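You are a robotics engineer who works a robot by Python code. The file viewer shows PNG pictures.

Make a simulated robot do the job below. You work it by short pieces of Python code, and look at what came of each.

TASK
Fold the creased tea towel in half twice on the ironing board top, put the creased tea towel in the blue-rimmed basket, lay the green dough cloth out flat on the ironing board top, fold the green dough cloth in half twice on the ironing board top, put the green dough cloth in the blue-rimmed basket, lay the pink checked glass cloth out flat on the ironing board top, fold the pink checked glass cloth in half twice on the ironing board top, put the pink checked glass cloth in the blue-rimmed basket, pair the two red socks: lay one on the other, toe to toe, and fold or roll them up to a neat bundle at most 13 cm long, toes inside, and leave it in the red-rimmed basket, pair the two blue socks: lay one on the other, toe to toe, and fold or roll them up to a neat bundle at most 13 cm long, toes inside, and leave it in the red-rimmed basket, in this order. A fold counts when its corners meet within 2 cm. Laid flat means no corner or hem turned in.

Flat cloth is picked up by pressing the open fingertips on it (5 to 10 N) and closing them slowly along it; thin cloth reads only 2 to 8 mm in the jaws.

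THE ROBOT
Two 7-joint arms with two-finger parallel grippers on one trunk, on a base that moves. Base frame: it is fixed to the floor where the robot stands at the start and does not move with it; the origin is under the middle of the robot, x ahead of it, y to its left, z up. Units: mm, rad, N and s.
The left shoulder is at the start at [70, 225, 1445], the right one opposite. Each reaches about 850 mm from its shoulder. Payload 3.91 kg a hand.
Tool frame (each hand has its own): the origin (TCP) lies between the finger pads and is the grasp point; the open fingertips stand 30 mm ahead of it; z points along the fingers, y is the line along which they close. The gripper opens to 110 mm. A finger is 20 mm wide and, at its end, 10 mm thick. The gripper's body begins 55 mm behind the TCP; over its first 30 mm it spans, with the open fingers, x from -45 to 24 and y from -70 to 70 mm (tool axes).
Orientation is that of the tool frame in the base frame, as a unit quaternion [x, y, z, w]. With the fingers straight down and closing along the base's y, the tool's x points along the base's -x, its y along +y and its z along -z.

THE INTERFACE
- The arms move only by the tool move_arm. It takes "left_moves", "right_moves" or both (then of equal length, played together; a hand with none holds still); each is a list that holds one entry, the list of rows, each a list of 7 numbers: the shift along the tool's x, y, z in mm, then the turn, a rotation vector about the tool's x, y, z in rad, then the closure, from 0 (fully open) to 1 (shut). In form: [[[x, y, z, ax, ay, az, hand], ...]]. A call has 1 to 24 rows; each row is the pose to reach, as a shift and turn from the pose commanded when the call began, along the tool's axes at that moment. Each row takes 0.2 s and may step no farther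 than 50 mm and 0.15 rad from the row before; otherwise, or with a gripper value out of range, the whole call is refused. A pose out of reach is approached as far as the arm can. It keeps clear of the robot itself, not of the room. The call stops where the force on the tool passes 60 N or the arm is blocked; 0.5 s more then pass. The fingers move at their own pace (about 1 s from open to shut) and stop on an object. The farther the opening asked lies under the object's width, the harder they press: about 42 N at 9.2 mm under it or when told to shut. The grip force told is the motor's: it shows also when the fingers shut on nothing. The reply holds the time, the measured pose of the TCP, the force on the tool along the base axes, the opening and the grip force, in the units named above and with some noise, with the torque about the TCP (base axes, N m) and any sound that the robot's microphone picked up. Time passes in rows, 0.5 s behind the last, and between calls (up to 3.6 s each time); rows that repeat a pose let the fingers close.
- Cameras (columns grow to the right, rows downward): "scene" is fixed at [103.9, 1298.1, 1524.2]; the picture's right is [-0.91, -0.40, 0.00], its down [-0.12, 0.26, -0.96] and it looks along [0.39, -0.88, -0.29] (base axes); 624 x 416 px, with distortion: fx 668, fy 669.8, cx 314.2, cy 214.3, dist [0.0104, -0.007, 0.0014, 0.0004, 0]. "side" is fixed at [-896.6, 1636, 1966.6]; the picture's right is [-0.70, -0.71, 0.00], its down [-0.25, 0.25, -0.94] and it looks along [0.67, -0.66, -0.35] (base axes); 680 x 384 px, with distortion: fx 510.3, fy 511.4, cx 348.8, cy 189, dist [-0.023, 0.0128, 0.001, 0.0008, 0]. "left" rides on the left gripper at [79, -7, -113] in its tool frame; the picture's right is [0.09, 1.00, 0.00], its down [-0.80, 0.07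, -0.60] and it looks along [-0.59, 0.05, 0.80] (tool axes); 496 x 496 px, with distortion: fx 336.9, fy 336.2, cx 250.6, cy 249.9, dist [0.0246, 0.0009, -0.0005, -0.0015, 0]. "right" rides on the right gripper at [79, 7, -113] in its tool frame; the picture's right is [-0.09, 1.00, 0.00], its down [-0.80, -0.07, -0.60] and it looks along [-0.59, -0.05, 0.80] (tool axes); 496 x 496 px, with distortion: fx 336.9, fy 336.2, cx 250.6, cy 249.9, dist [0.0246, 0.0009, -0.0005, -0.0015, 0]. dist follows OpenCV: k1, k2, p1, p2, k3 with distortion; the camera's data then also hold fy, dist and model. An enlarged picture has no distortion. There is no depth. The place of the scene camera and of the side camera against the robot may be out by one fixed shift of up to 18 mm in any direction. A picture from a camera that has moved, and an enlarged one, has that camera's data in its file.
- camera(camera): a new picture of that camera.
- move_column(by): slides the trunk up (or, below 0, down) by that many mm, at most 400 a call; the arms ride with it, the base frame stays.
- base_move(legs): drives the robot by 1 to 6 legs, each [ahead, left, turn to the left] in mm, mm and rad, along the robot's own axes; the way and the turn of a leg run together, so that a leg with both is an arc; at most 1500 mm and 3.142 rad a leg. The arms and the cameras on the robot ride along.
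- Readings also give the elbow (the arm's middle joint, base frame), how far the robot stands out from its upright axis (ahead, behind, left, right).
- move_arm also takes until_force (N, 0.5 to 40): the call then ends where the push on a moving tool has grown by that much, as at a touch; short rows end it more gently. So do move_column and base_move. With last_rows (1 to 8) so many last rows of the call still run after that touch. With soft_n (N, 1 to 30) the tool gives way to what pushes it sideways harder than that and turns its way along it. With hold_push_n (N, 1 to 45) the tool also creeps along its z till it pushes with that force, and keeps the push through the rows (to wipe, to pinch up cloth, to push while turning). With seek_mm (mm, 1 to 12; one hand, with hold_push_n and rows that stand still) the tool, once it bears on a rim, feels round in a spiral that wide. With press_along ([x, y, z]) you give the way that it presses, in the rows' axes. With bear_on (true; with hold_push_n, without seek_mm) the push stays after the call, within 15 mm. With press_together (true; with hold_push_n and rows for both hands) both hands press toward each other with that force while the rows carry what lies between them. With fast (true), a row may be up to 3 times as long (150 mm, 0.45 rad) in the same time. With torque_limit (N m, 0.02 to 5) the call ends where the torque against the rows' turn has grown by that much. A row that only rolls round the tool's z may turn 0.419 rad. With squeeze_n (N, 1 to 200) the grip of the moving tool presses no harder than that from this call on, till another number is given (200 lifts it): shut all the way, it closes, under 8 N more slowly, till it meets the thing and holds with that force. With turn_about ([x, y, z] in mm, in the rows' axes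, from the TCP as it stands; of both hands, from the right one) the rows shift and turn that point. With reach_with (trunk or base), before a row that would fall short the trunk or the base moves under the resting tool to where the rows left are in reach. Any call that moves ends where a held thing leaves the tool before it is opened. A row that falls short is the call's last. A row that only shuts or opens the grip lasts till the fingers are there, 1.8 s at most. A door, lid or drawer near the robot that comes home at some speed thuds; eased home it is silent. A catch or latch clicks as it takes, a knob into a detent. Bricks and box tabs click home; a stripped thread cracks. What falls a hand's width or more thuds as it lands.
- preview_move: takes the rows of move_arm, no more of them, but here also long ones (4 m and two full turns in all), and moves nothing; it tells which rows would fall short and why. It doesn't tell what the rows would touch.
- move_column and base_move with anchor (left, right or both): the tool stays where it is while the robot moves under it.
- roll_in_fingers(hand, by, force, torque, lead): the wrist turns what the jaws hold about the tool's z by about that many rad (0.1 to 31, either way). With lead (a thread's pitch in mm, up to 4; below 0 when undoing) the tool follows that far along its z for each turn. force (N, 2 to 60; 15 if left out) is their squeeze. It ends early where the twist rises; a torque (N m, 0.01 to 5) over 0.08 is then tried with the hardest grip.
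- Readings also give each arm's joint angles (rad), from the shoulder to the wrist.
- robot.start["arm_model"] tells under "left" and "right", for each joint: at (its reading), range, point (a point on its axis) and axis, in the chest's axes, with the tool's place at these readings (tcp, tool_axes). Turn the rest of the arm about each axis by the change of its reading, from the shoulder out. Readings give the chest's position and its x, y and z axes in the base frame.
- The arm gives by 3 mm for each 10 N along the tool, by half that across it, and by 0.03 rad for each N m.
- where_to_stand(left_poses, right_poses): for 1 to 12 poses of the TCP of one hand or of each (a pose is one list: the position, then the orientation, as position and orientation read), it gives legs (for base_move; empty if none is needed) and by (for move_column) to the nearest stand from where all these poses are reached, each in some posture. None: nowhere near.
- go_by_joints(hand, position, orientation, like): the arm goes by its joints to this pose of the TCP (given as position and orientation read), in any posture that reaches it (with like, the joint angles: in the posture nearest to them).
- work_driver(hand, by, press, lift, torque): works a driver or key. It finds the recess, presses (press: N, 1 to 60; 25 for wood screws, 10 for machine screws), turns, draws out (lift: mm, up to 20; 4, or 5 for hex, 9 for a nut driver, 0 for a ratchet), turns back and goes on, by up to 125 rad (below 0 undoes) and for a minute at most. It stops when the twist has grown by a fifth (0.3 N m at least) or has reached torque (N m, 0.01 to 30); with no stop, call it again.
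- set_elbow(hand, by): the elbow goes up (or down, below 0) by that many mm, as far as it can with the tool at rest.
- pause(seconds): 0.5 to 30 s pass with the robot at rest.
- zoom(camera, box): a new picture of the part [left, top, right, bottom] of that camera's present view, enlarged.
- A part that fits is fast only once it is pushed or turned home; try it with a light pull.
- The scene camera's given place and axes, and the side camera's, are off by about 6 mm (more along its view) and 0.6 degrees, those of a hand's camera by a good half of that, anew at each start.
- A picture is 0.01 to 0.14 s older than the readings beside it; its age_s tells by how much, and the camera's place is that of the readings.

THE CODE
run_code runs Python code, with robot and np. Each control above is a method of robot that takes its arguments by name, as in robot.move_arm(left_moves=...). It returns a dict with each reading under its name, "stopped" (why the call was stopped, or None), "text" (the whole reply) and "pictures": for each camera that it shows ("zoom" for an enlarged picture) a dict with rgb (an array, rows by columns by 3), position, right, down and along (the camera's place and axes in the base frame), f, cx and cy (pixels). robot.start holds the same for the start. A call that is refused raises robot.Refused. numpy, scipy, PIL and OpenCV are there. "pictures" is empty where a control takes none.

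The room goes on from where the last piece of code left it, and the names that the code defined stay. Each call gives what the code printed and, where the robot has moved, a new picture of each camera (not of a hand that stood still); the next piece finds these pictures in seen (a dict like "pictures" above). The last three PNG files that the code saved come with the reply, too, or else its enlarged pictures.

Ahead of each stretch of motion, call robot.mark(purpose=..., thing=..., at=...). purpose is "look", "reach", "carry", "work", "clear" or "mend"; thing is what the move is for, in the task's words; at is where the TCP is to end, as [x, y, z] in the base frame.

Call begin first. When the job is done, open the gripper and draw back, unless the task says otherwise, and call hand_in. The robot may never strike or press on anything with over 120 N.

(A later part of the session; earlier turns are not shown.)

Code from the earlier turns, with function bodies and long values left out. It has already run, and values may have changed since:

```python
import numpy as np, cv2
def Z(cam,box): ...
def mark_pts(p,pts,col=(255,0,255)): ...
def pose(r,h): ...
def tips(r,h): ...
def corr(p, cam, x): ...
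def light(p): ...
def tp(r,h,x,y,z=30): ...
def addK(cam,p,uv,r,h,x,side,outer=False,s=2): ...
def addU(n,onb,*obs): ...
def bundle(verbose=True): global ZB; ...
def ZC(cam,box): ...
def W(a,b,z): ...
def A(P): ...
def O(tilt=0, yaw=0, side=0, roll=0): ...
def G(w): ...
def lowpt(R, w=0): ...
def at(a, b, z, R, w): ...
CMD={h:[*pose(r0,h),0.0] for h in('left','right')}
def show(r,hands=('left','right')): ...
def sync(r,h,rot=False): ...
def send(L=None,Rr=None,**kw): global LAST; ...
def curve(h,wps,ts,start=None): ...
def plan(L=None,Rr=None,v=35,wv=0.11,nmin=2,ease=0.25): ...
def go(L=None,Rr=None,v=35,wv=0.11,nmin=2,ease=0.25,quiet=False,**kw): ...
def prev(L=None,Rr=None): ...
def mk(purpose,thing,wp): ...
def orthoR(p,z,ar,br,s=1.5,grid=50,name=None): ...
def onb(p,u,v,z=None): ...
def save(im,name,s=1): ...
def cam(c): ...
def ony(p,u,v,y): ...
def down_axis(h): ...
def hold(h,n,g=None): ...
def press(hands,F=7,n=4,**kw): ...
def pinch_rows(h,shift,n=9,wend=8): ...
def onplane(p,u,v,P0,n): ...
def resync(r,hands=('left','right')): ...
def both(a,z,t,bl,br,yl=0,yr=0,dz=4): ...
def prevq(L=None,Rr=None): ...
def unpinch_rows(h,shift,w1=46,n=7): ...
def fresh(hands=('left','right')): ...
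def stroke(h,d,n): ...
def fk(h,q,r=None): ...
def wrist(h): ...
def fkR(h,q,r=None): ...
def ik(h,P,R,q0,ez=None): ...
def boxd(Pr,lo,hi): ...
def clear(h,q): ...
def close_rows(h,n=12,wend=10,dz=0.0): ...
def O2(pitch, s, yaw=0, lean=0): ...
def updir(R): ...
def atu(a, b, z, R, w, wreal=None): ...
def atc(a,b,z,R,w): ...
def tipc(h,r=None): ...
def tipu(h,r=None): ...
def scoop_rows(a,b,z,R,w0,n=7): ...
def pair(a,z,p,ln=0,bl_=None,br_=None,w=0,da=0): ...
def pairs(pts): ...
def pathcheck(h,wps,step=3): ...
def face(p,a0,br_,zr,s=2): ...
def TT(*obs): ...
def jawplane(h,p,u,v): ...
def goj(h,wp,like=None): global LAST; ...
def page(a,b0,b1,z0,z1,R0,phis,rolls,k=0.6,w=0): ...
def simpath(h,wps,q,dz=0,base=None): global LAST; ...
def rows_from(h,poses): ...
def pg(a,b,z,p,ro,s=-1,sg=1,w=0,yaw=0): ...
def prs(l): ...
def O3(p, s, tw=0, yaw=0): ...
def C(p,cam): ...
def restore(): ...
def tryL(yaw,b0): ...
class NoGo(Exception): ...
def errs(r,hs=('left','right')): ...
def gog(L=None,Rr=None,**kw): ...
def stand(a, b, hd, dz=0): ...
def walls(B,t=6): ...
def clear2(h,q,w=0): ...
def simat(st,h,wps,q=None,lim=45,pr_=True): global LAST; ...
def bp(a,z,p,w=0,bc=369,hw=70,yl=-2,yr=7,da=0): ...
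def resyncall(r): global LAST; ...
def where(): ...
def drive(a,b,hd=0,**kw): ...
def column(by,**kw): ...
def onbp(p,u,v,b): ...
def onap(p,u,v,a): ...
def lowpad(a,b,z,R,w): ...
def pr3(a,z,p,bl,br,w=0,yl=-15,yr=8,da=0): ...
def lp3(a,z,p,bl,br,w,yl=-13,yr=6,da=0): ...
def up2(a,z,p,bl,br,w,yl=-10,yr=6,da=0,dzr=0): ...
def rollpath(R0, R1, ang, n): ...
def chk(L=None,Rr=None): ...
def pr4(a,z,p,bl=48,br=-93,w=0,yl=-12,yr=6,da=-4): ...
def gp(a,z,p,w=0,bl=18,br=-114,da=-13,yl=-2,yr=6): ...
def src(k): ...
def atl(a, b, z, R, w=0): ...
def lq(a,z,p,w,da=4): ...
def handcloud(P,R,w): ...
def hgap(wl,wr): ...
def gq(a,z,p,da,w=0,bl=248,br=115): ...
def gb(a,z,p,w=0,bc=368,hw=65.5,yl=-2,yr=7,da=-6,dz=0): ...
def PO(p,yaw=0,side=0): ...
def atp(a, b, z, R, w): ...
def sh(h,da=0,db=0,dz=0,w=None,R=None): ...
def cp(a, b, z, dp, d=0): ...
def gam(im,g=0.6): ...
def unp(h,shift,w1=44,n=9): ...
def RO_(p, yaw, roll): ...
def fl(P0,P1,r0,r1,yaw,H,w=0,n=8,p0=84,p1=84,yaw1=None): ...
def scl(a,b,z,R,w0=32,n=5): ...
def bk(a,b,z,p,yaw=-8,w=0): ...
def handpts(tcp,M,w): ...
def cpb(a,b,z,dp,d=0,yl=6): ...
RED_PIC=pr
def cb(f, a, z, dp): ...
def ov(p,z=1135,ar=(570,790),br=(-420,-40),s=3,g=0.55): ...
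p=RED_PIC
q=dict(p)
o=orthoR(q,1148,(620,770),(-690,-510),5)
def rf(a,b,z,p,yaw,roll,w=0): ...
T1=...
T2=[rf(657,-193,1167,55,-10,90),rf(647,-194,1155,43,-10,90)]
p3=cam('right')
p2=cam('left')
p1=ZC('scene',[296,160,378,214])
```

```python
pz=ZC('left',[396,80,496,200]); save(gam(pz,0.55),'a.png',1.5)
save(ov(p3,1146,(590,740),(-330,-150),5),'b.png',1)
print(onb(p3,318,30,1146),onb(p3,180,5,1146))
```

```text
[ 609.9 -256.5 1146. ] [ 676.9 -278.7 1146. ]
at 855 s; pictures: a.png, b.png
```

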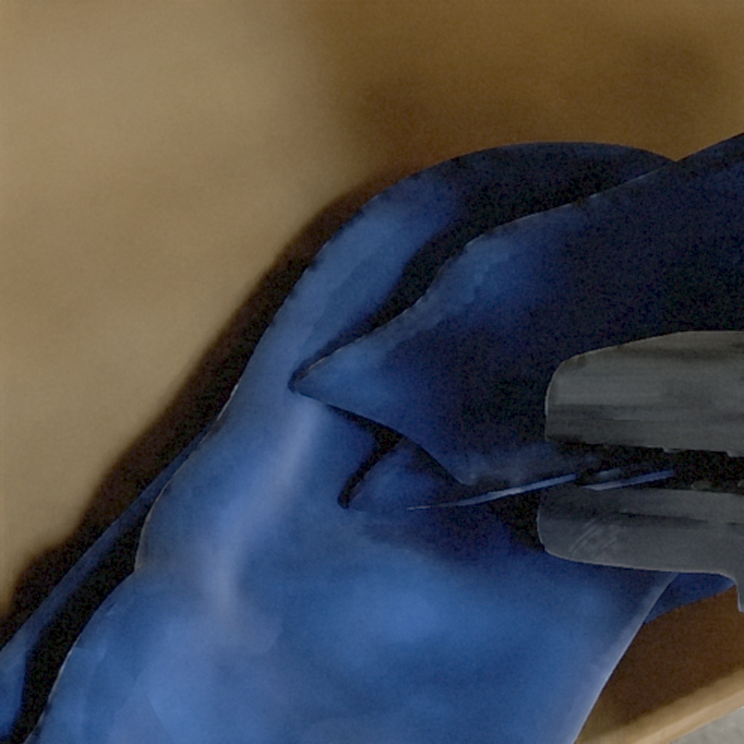

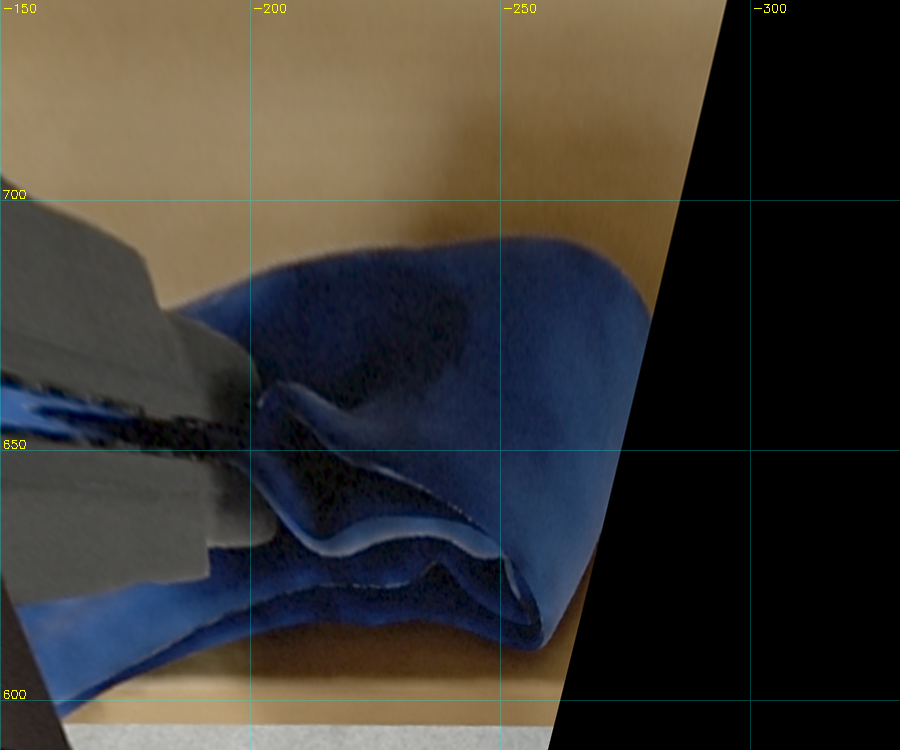

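```python
Rr0=RO_(41,-10,90)
r=gog(None,[rf(642,-193,1154,41,-10,90)],v=5,quiet=True)
rows=[lowpad(641,-193,1152.8,Rr0,wl)[:2]+(G(w),) for wl,w in[(4,10),(8,15),(13,20),(18,24),(22,24),(24,24)]]
mk('clear','blue socks',lowpad(590,-186,1156,RO_(44,-8,90),30))
r=send(None,rows)
wp=[lowpad(630,-191,1152,RO_(39,-10,90),24),lowpad(614,-189,1153,RO_(39,-10,90),24),lowpad(594,-184,1156,RO_(46,-8,90),30)]
r=gog(None,wp,v=12)
p3=cam('right'); p2=cam('left'); save(np.hstack([gam(p2,0.6),gam(p3,0.6)]),'b.png',1.5)
p1=ZC('scene',[296,160,378,214]); save(gam(p1,0.7),'a.png',1)
pz=ZC('left',[396,80,496,200]); save(gam(pz,0.55),'c.png',1.5)
```

```text
right tip [ 603.6 -186.3 1163.8] err [-0.8 -0.8 -3. ] 0.004 w 30.4 gf 0.1 F [-1.5  0.7 -1.6] elb [ 210. -407. 1197.] q [ 0.41  0.45 -0.75  1.98  0.3  -1.46 -0.92]
t 858.4 stopped None chest z 1444.0 []
at 858 s; pictures: scene, right, side, b.png, a.png, c.png
```

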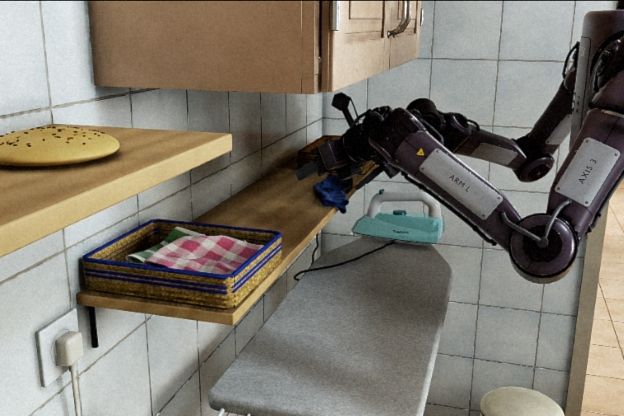

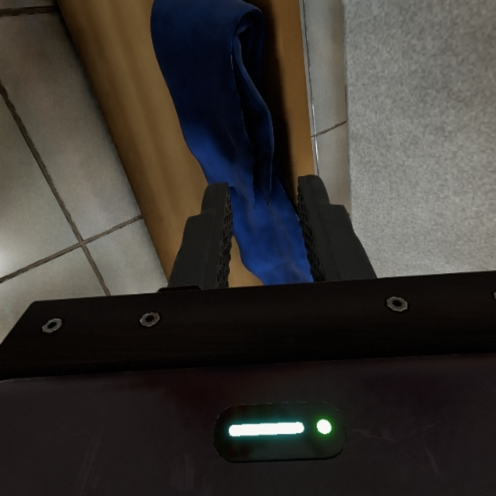

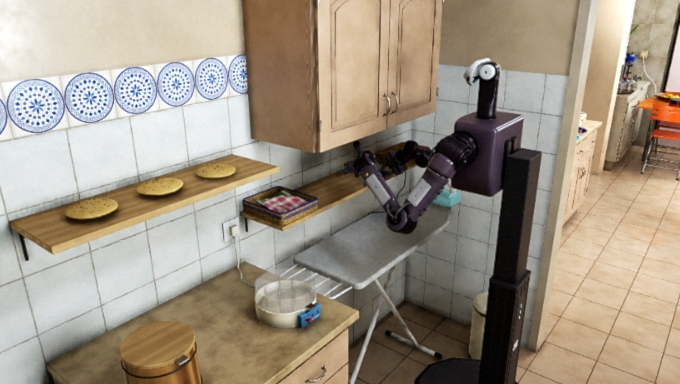

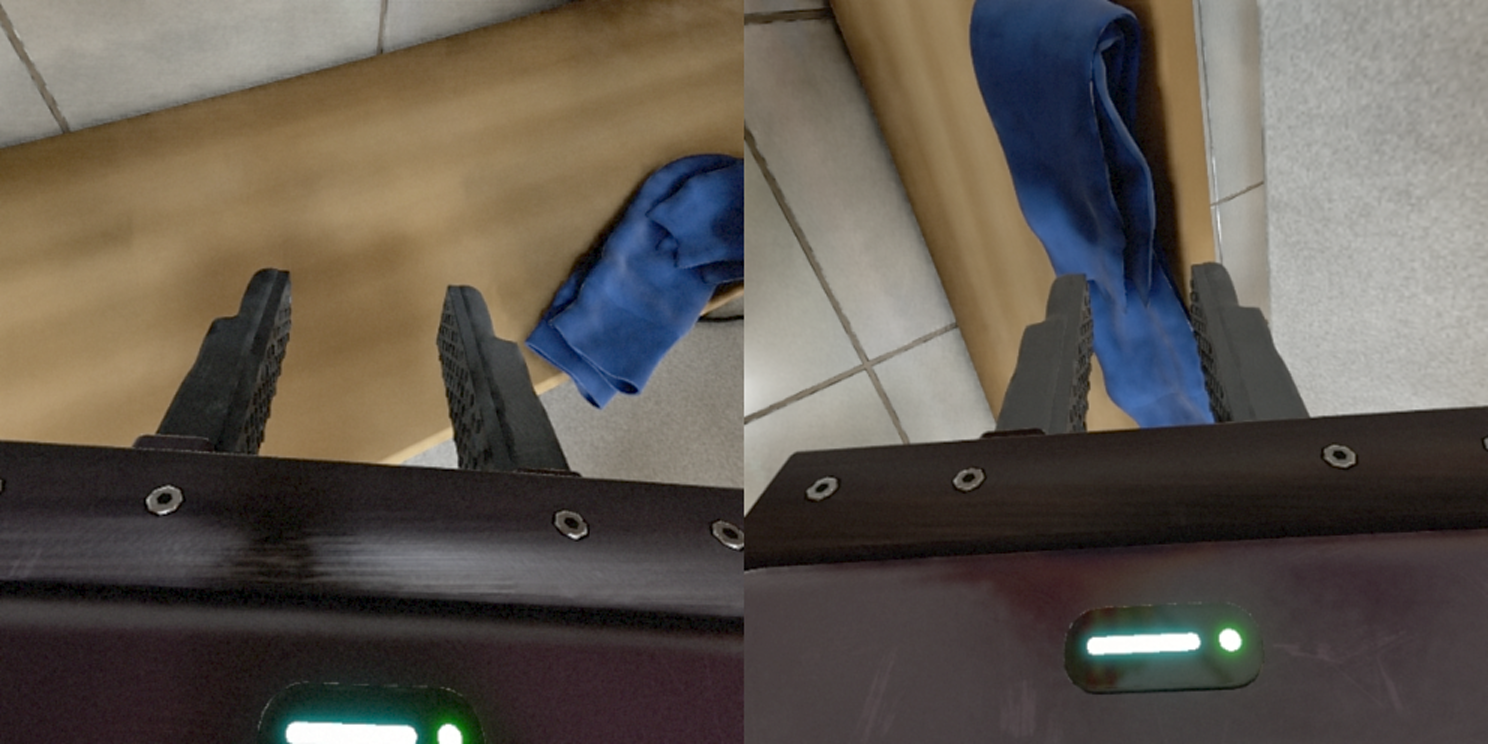

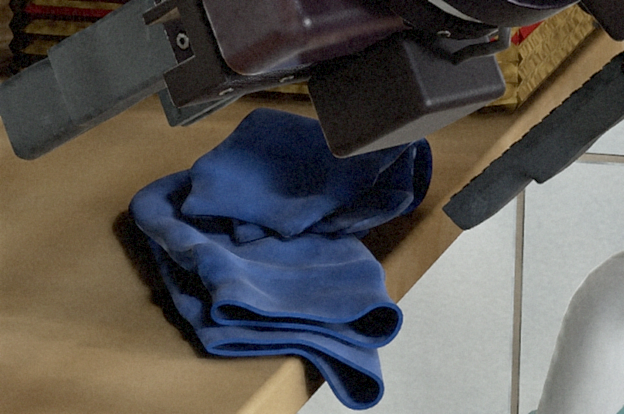

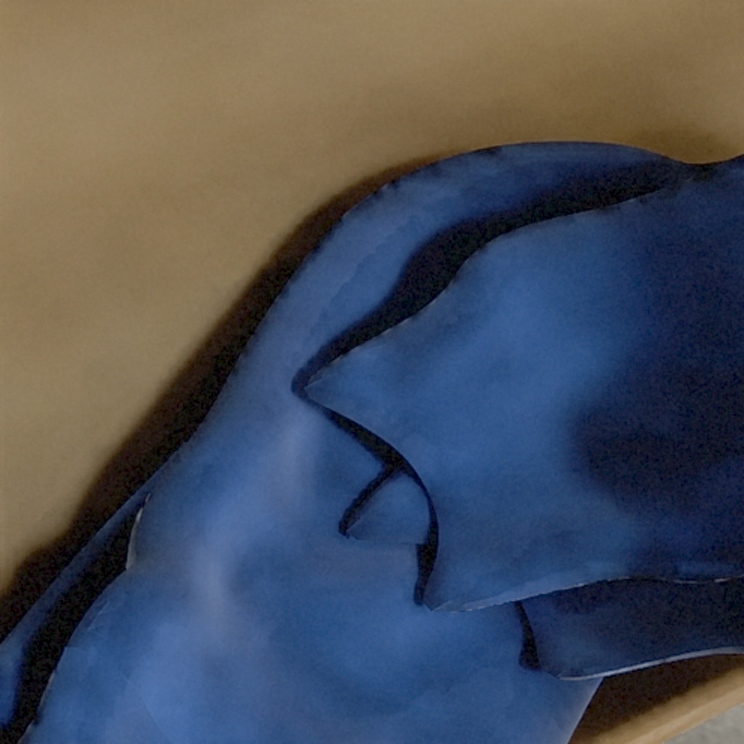

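```python
for n,(u,v),z in[('outer far',(305,390),1146),('inner far',(350,535),1142),('outer near',(432,607),1145),('inner near',(565,678),1142)]: print(n,onb(pz,u,v,z))
p1b=ZC('scene',[296,160,378,214])
print(TT((pz,305,390),(p1b,184,212)),TT((pz,350,535),(p1b,236,241)),TT((pz,432,607),(p1b,283,236)))
save(np.vstack([ov(p2,1142,(570,740),(-330,-50),4),ov(p3,1146,(570,740),(-330,-50),4)]),'b.png',1)
```

```text
outer far [ 639.3 -169.3 1146. ]
inner far [ 610.9 -159.2 1142. ]
outer near [ 592.1 -159.9 1145. ]
inner near [ 570.2 -176.2 1142. ]
(array([ 652.4, -158.5, 1151.8]), [15.4, 15.4]) (array([ 627.3, -139.6, 1152.3]), [19.5, 19.5]) (array([ 610.2, -132.5, 1159.3]), [21.2, 21.2])
at 858 s; pictures: b.png
```

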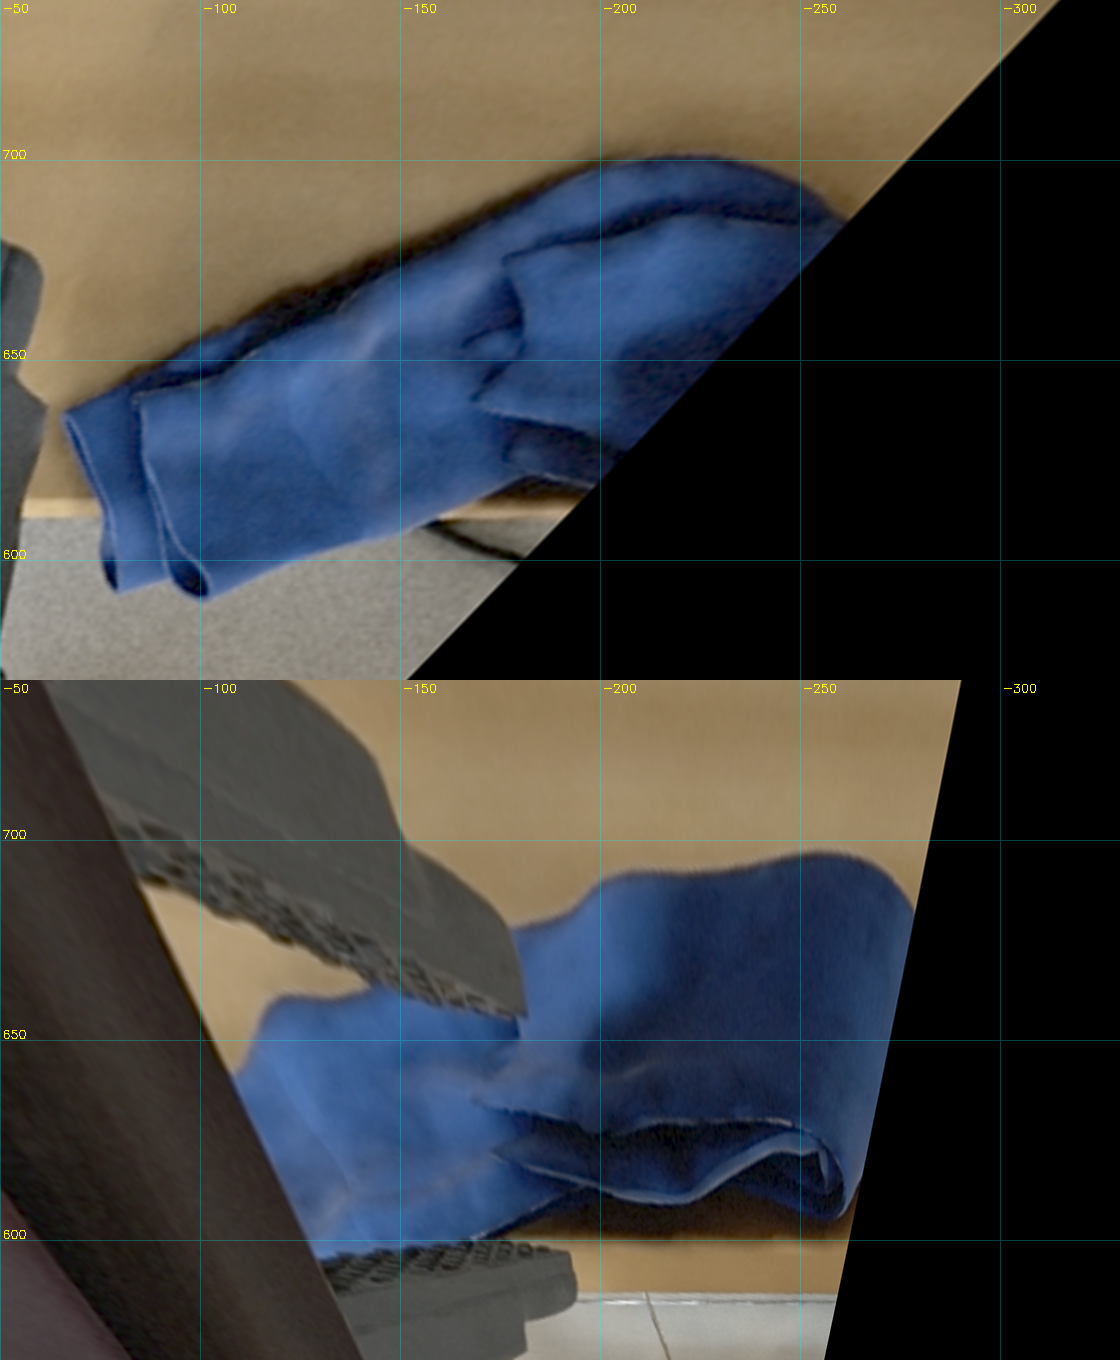

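```python
def le(a,b,z,R,w=0): return (lowpad(a,b,z,R,w+20)[0],R,G(w))
Rb=RO_(36,-6,90)
wp=[le(612,-189,1166,RO_(43,-8,90),16),le(650,-196,1166,RO_(39,-7,90),4),le(677,-199,1160,Rb,0),le(678,-199,1152,Rb,0)]
simat(None,'right',wp+[le(678,-199,1140,Rb,0)])
mk('mend','blue socks',wp[-1])
r=gog(None,wp,v=18)
P,R=pose(r,'right'); print('low edge',A(P+R.apply([0,0,30])-updir(R)*10).round(1))
pz=ZC('left',[396,80,496,200]); save(gam(pz,0.55),'a.png',1.5)
p3=cam('right'); save(gam(p3,0.6),'b.png',1.5)
```

```text
r 0.0 [0.42, 0.31, -0.6, 1.89, 0.23, -1.51, -1.04] el [220.0, -370.0, 1187.0] wr [476.0, -170.0, 1339.0] {'shelf': 34}
   r 0.0 [0.47, 0.17, -0.46, 1.73, 0.15, -1.5, -1.15] el [236.0, -332.0, 1187.0] wr [522.0, -180.0, 1344.0] {'shelf': 34, 'cup': 35}
   r 0.0 [0.53, 0.09, -0.38, 1.59, 0.11, -1.49, -1.21] el [253.0, -310.0, 1194.0] wr [556.0, -186.0, 1344.0] {'shelf': 28, 'cup': 37}
   r 0.0 [0.52, 0.09, -0.38, 1.58, 0.11, -1.47, -1.2] el [251.0, -310.0, 1193.0] wr [557.0, -186.0, 1336.0] {'shelf': 20, 'cup': 44}
   r 0.0 [0.5, 0.1, -0.39, 1.57, 0.11, -1.44, -1.2] el [247.0, -311.0, 1191.0] wr [557.0, -186.0, 1324.0] {'shelf': 8}
right tip [ 684.8 -200.5 1154. ] err [-1.3 -0.6 -3.9] 0.003 w 0.0 gf 32.6 F [-1.4 -0.4 -0.3] elb [ 245. -314. 1190.] q [ 0.5   0.1  -0.38  1.61  0.09 -1.47 -1.18]
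t 860.2 stopped None chest z 1444.0 []
low edge [ 676.8 -199.6 1148.1]
at 860 s; pictures: scene, right, side, a.png, b.png
```

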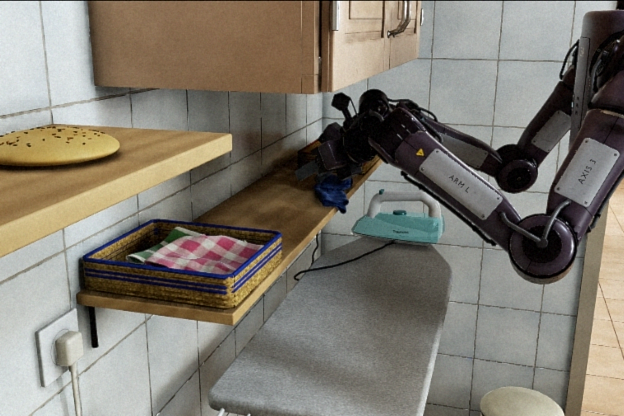

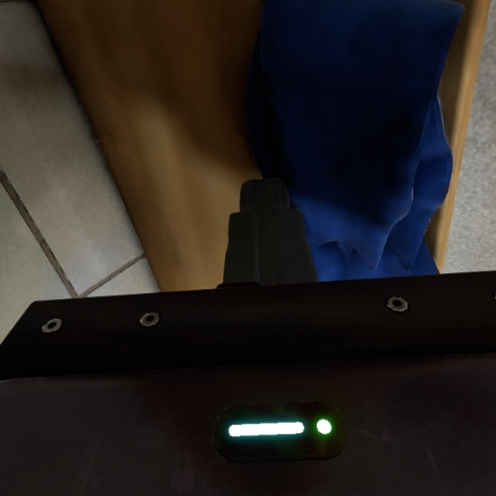

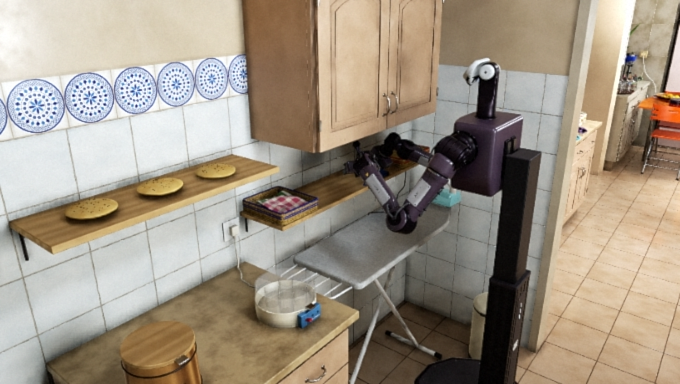

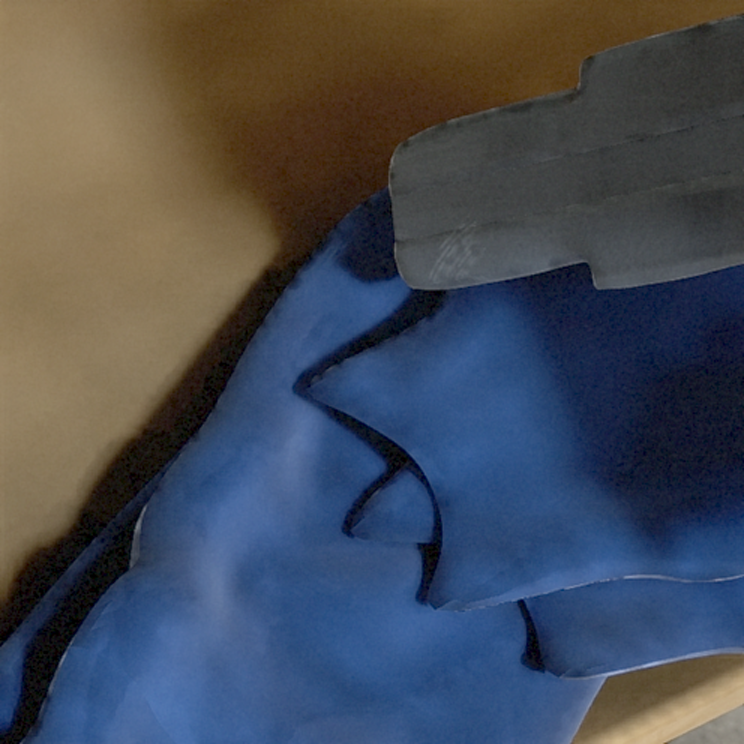

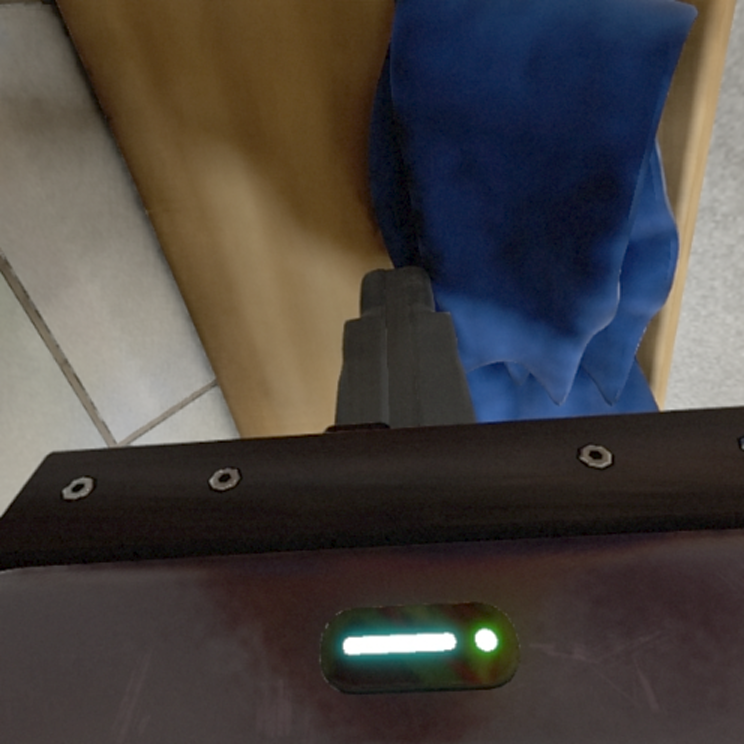

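```python
k=1/1.5
print('outer near',TT((pz,432*k,607*k),(p3,558*k,403*k)))
print('inner near',TT((pz,565*k,678*k),(p3,611*k,404*k)))
print('inner far',TT((pz,350*k,535*k),(p3,521*k,384*k)))
print('outer far',onb(pz,305*k,390*k,1146), 'edge',onb(pz,445*k,300*k,1146))
```

```text
outer near (array([ 637.4, -166.1, 1143.5]), [0.9, 0.9])
inner near (array([ 621.2, -172.6, 1146.1]), [0.6, 0.6])
inner far (array([ 651.8, -167.1, 1139.8]), [1.6, 1.6])
outer far [ 672.9 -171.3 1146. ] edge [ 677.4 -201.  1146. ]
at 860 s; pictures: none, as the robot has not moved
```

```python
wp=[sh('right',-3,1,-4),sh('right',-4,2,-8.5),sh('right',-9,2,-8.8),sh('right',-19,2,-8.5)]
mk('mend','blue socks',wp[-1])
r=gog(None,wp,v=5)
P,R=pose(r,'right'); print('low edge',A(P+R.apply([0,0,30])-updir(R)*10).round(1))
pz=ZC('left',[396,80,496,200]); save(gam(pz,0.55),'a.png',1.5)
p3=cam('right'); save(gam(p3,0.6),'b.png',1.5)
```

```text
right tip [ 666.2 -198.5 1146. ] err [-0.9 -0.6 -3.4] 0.003 w 0.0 gf 32.7 F [-0.7 -0.9 -1. ] elb [ 230. -321. 1183.] q [ 0.44  0.13 -0.41  1.68  0.1  -1.48 -1.16]
t 861.6 stopped None chest z 1443.9 []
low edge [ 658.1 -197.6 1140.1]
at 862 s; pictures: scene, right, side, a.png, b.png
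```

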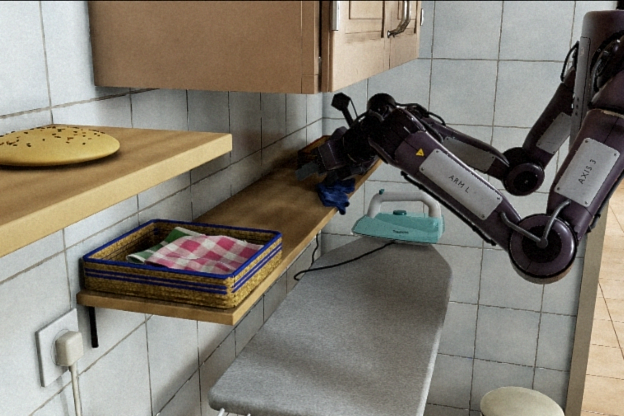

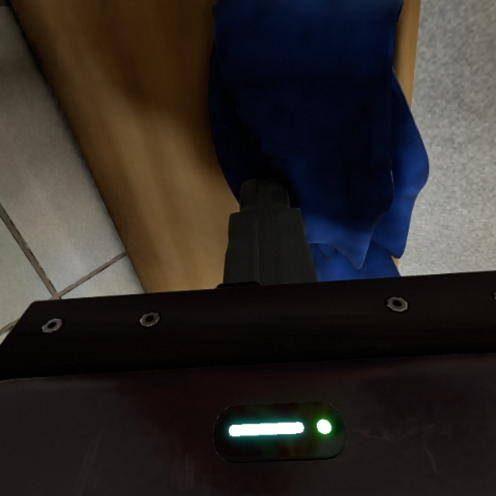

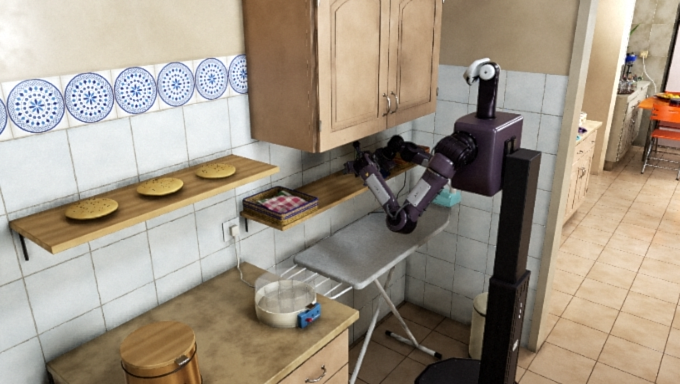

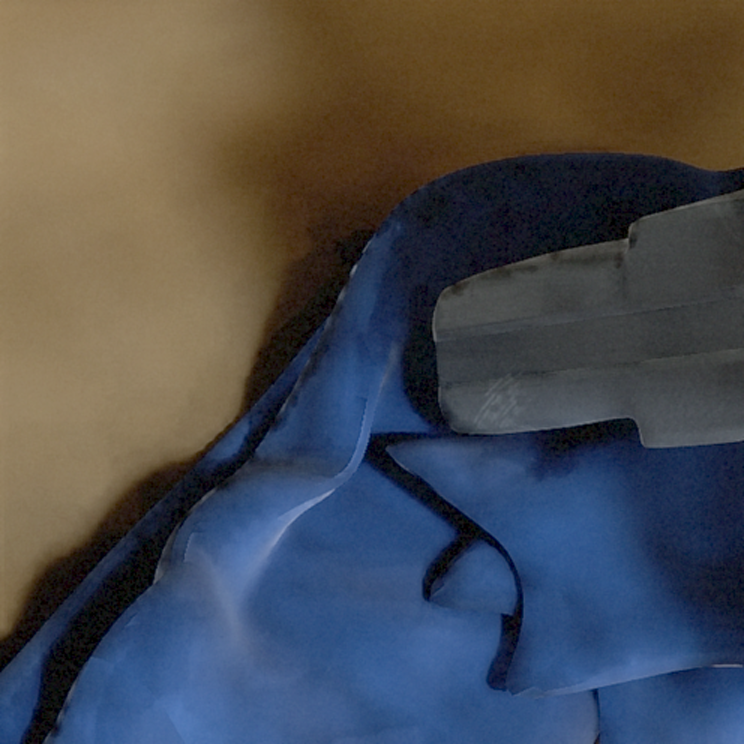

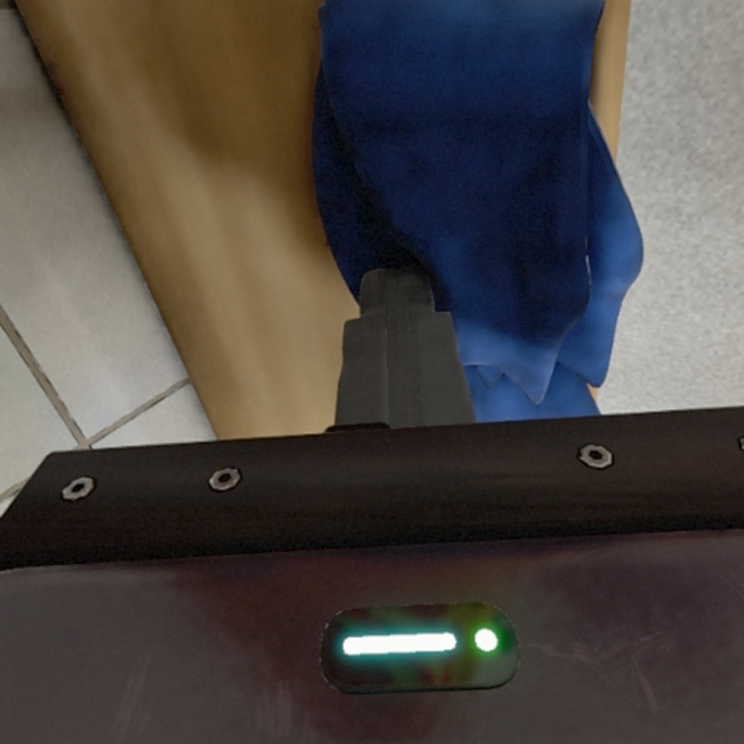

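```python
wp=[sh('right',8,0,0),sh('right',16,0,0.5),sh('right',19,0,4),sh('right',17,0,16)]
mk('mend','blue socks',wp[-1])
r=gog(None,wp,v=6)
P,R=pose(r,'right'); print('low edge',A(P+R.apply([0,0,30])-updir(R)*10).round(1))
pz=ZC('left',[396,80,496,200]); save(gam(pz,0.55),'a.png',1.5)
p3=cam('right'); save(gam(p3,0.6),'b.png',1.5)
p1=ZC('scene',[306,168,366,208]); save(gam(p1,0.6),'c.png',1.3)
```

```text
right tip [ 682.9 -199.2 1160.9] err [-1.2 -1.3 -4.5] 0.003 w 0.0 gf 32.8 F [-0.7  0.  -1.5] elb [ 246. -314. 1191.] q [ 0.5   0.11 -0.39  1.62  0.08 -1.49 -1.18]
t 864.0 stopped None chest z 1443.9 []
low edge [ 674.9 -198.3 1155. ]
at 864 s; pictures: scene, right, side, a.png, b.png, c.png
```

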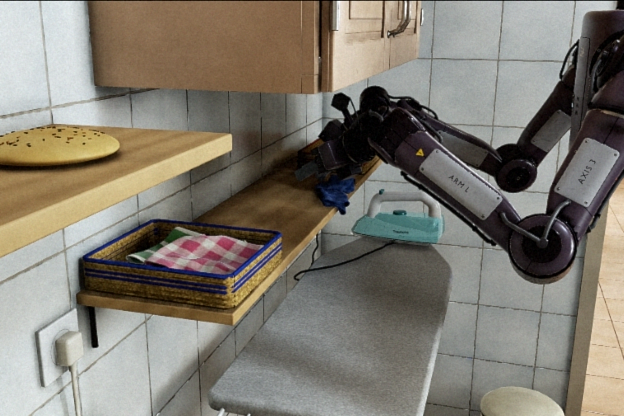

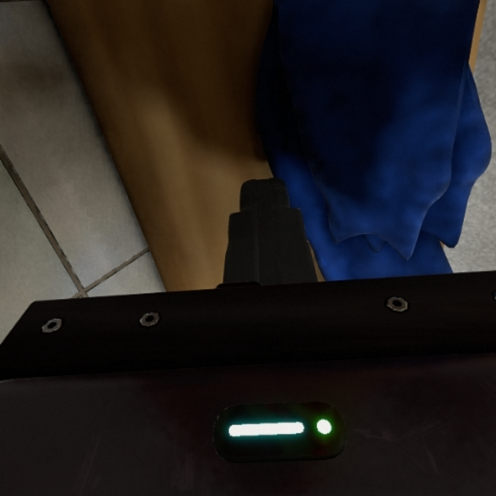

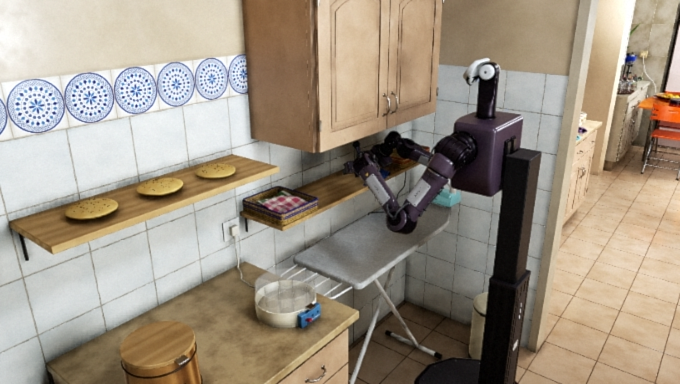

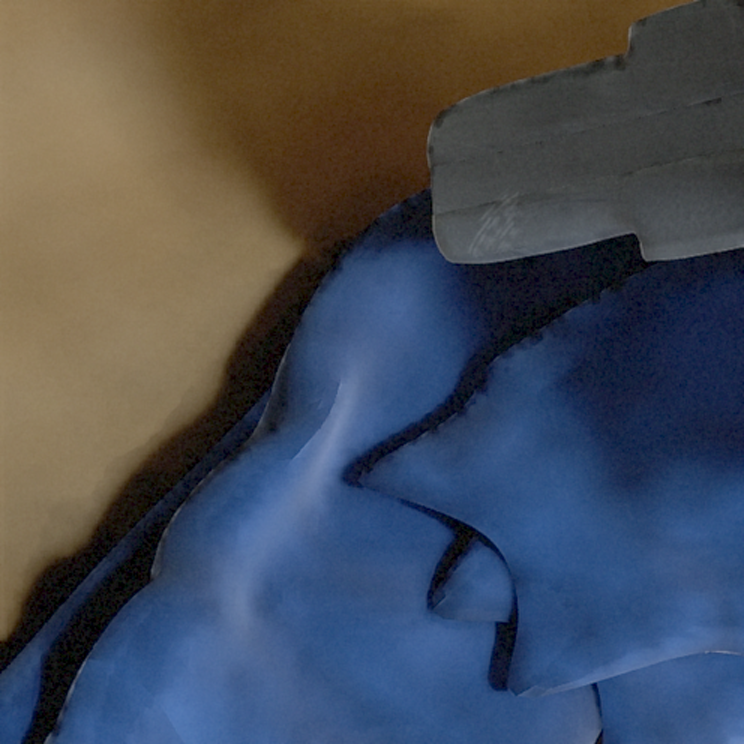

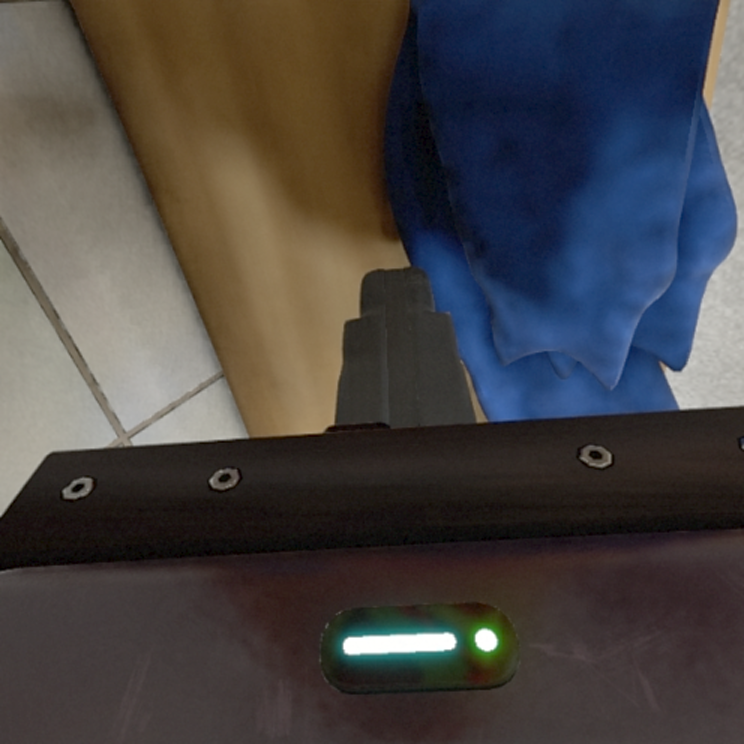

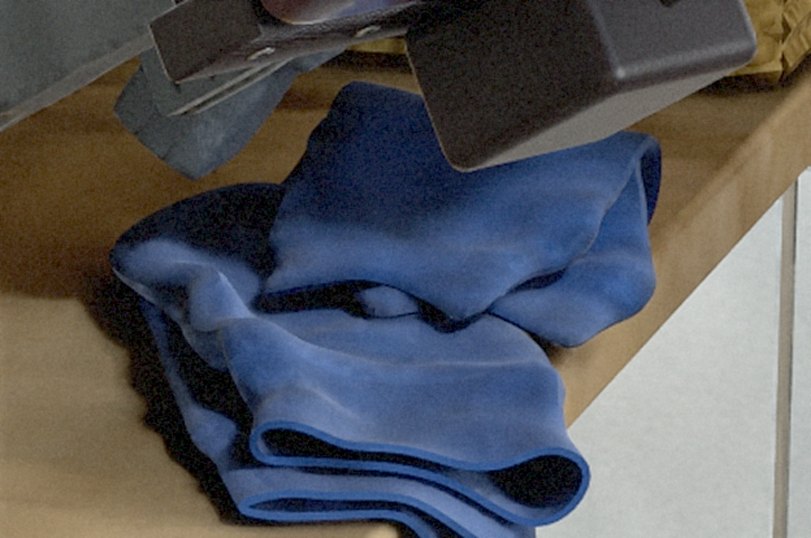

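```python
pz2=ZC('left',[416,120,496,200]); save(gam(pz2,0.55),'a.png',1.5)
k=1/1.5; k2=1/1.3
print('inner near tip',TT((p3,683*k,370*k),(p1,572*k2,345*k2)))
print('inner bulge',TT((p3,737*k,235*k),(p1,655*k2,280*k2)))
print('outer near tip',TT((p3,612*k,388*k),(p1,455*k2,320*k2)),TT((p3,612*k,388*k),(pz,518*k,694*k)))
print('outer near bend',TT((p3,672*k,280*k),(p1,575*k2,260*k2)))
print('outer far tip',TT((p3,503*k,364*k),(pz,358*k,482*k)))
print('inner far tip',TT((p3,565*k,377*k),(pz,436*k,608*k)))
save(ov(p3,1146,(580,720),(-290,-140),6),'b.png',1)
```

```text
inner near tip (array([ 605.5, -175.8, 1136.8]), [0.8, 0.8])
inner bulge (array([ 599.9, -215.8, 1138.9]), [0.9, 0.9])
outer near tip (array([ 623.3, -167.7, 1141.5]), [1.6, 1.6]) (array([ 622.7, -168.7, 1142.3]), [1.3, 1.3])
outer near bend (array([ 611.3, -205.7, 1143.9]), [1.5, 1.5])
outer far tip (array([ 657.7, -169.9, 1143.3]), [1.4, 1.4])
inner far tip (array([ 637.6, -168.4, 1141.4]), [1.7, 1.7])
at 864 s; pictures: a.png, b.png
```

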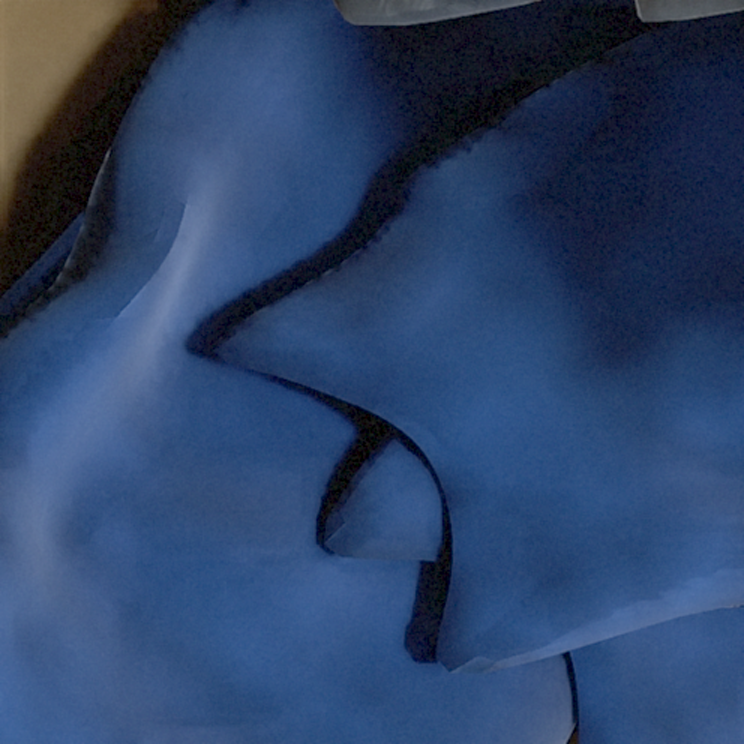

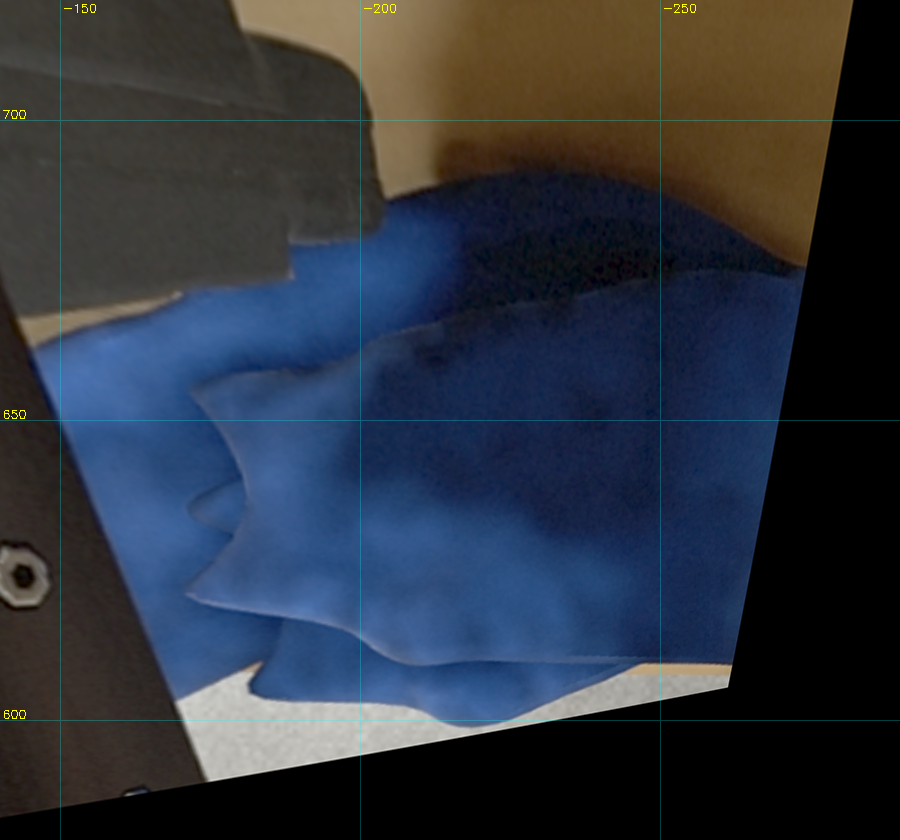

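```python
Rg=RO_(80,4,90)
Rp=[le(640,-196,1172,RO_(44,-4,90),8),lowpad(600,-192,1160,RO_(62,0,90),22),lowpad(590,-190,1134,RO_(78,4,90),28),lowpad(598,-190,1128,Rg,28),lowpad(608,-190,1129,Rg,28),lowpad(608.5,-190,1138,Rg,22)]
push=[atc(611,-190,1147,RO_(72,4,90),0),atc(622,-188,1152,RO_(58,4,90),0),atc(633,-186,1154,RO_(46,4,90),0)]
q=simat(None,'right',Rp+push)
for yaw,p in[(-80,55),(-70,55),(-70,62),(-85,62)]:
    Lp=[atp(665,-60,1205,PO((60+p)/2,(yaw-30)/2),20),atp(678,-160,1175,PO(p,yaw),0),atp(677,-187,1138,PO(p,yaw),0)]
    print(yaw,p); simat(None,'left',Lp); print([hgap(Lp[-1],w) for w in Rp[2:]+push], prevq(Lp,None))
```

```text
r 0.0 [0.4, 0.22, -0.46, 1.83, 0.12, -1.43, -1.14] el [218.0, -347.0, 1180.0] wr [498.0, -186.0, 1340.0] {'shelf': 40, 'cup': 40}
   r 0.0 [0.23, 0.51, -0.75, 2.04, 0.57, -1.03, -1.23] el [163.0, -424.0, 1186.0] wr [411.0, -192.0, 1273.0] {'shelf': 25}
   r 0.0 [0.11, 0.59, -0.86, 1.97, 0.72, -0.54, -1.22] el [129.0, -444.0, 1190.0] wr [378.0, -205.0, 1193.0] {'shelf': 20}
   r 0.0 [0.12, 0.58, -0.87, 1.92, 0.72, -0.48, -1.2] el [131.0, -440.0, 1188.0] wr [384.0, -205.0, 1180.0] {'shelf': 12}
   r 0.0 [0.15, 0.57, -0.86, 1.89, 0.7, -0.48, -1.19] el [137.0, -437.0, 1187.0] wr [394.0, -205.0, 1181.0] {'shelf': 2}
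   r 0.0 [0.15, 0.57, -0.86, 1.91, 0.7, -0.5, -1.19] el [138.0, -438.0, 1188.0] wr [394.0, -205.0, 1187.0] {'shelf': 4}
   r 0.0 [0.17, 0.58, -0.8, 1.96, 0.58, -0.7, -1.16] el [144.0, -440.0, 1190.0] wr [402.0, -205.0, 1215.0] {'shelf': 6}
   r 0.0 [0.18, 0.42, -0.57, 1.97, 0.22, -1.03, -1.13] el [154.0, -403.0, 1174.0] wr [436.0, -201.0, 1269.0] {'shelf': 12}
   r 0.0 [0.24, 0.17, -0.37, 1.89, 0.02, -1.29, -1.24] el [176.0, -334.0, 1160.0] wr [475.0, -197.0, 1307.0] {'shelf': 15}
-80 55
   l 0.0 [0.7, 0.28, -0.35, 1.46, -1.13, -0.48, -2.38] el [291.0, 238.0, 1235.0] wr [562.0, 87.0, 1332.0] {'cup': 14}
   l 0.0 [1.11, 0.02, -0.53, 0.65, -1.25, -0.2, -2.83] el [365.0, 156.0, 1326.0] wr [648.0, 12.0, 1310.0] {'shelf': 43, 'cup': 19}
   l 0.0 [1.12, -0.06, -0.58, 0.5, -1.15, -0.16, -2.93] el [364.0, 132.0, 1328.0] wr [647.0, -15.0, 1273.0] {'shelf': 6}
[49, 52, 47, 47, 47, 30, 17] ok
-70 55
   l 0.0 [0.66, 0.28, -0.36, 1.53, -1.07, -0.56, -2.34] el [282.0, 237.0, 1226.0] wr [549.0, 78.0, 1332.0] {'cup': 18}
   l 0.0 [0.94, 0.07, -0.5, 0.97, -1.14, -0.36, -2.65] el [341.0, 170.0, 1281.0] wr [618.0, 4.0, 1310.0] {'shelf': 43, 'cup': 28}
   l 0.0 [0.92, 0.01, -0.55, 0.87, -1.03, -0.33, -2.73] el [338.0, 153.0, 1276.0] wr [617.0, -23.0, 1273.0] {'shelf': 6}
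[38, 39, 36, 34, 39, 16, 9] ok
-70 62
   l 0.0 [0.61, 0.3, -0.35, 1.55, -1.0, -0.51, -2.38] el [270.0, 241.0, 1218.0] wr [544.0, 84.0, 1321.0] {'cup': 32}
   l 0.0 [0.87, 0.1, -0.49, 1.02, -1.07, -0.25, -2.69] el [329.0, 180.0, 1264.0] wr [613.0, 18.0, 1287.0] {'shelf': 43}
   l 0.0 [0.86, 0.04, -0.54, 0.91, -0.98, -0.22, -2.78] el [326.0, 162.0, 1260.0] wr [612.0, -9.0, 1250.0] {'shelf': 6}
[38, 39, 37, 36, 41, 24, 12] ok
-85 62
   l 0.0 [0.68, 0.3, -0.34, 1.44, -1.11, -0.39, -2.44] el [286.0, 242.0, 1232.0] wr [564.0, 98.0, 1321.0] {'cup': 25}
   l 0.0 [1.23, 0.03, -0.8, 0.45, -1.22, 0.22, -2.9] el [376.0, 154.0, 1356.0] wr [661.0, 29.0, 1287.0] {'shelf': 43, 'cup': 26}
   l 0.0 [1.27, -0.08, -1.1, 0.28, -1.06, 0.49, -2.83] el [376.0, 119.0, 1365.0] wr [660.0, 2.0, 1250.0] {'shelf': 6, 'cup': 40}
[58, 57, 47, 48, 49, 35, 23] ok
at 864 s; pictures: scene, side
```

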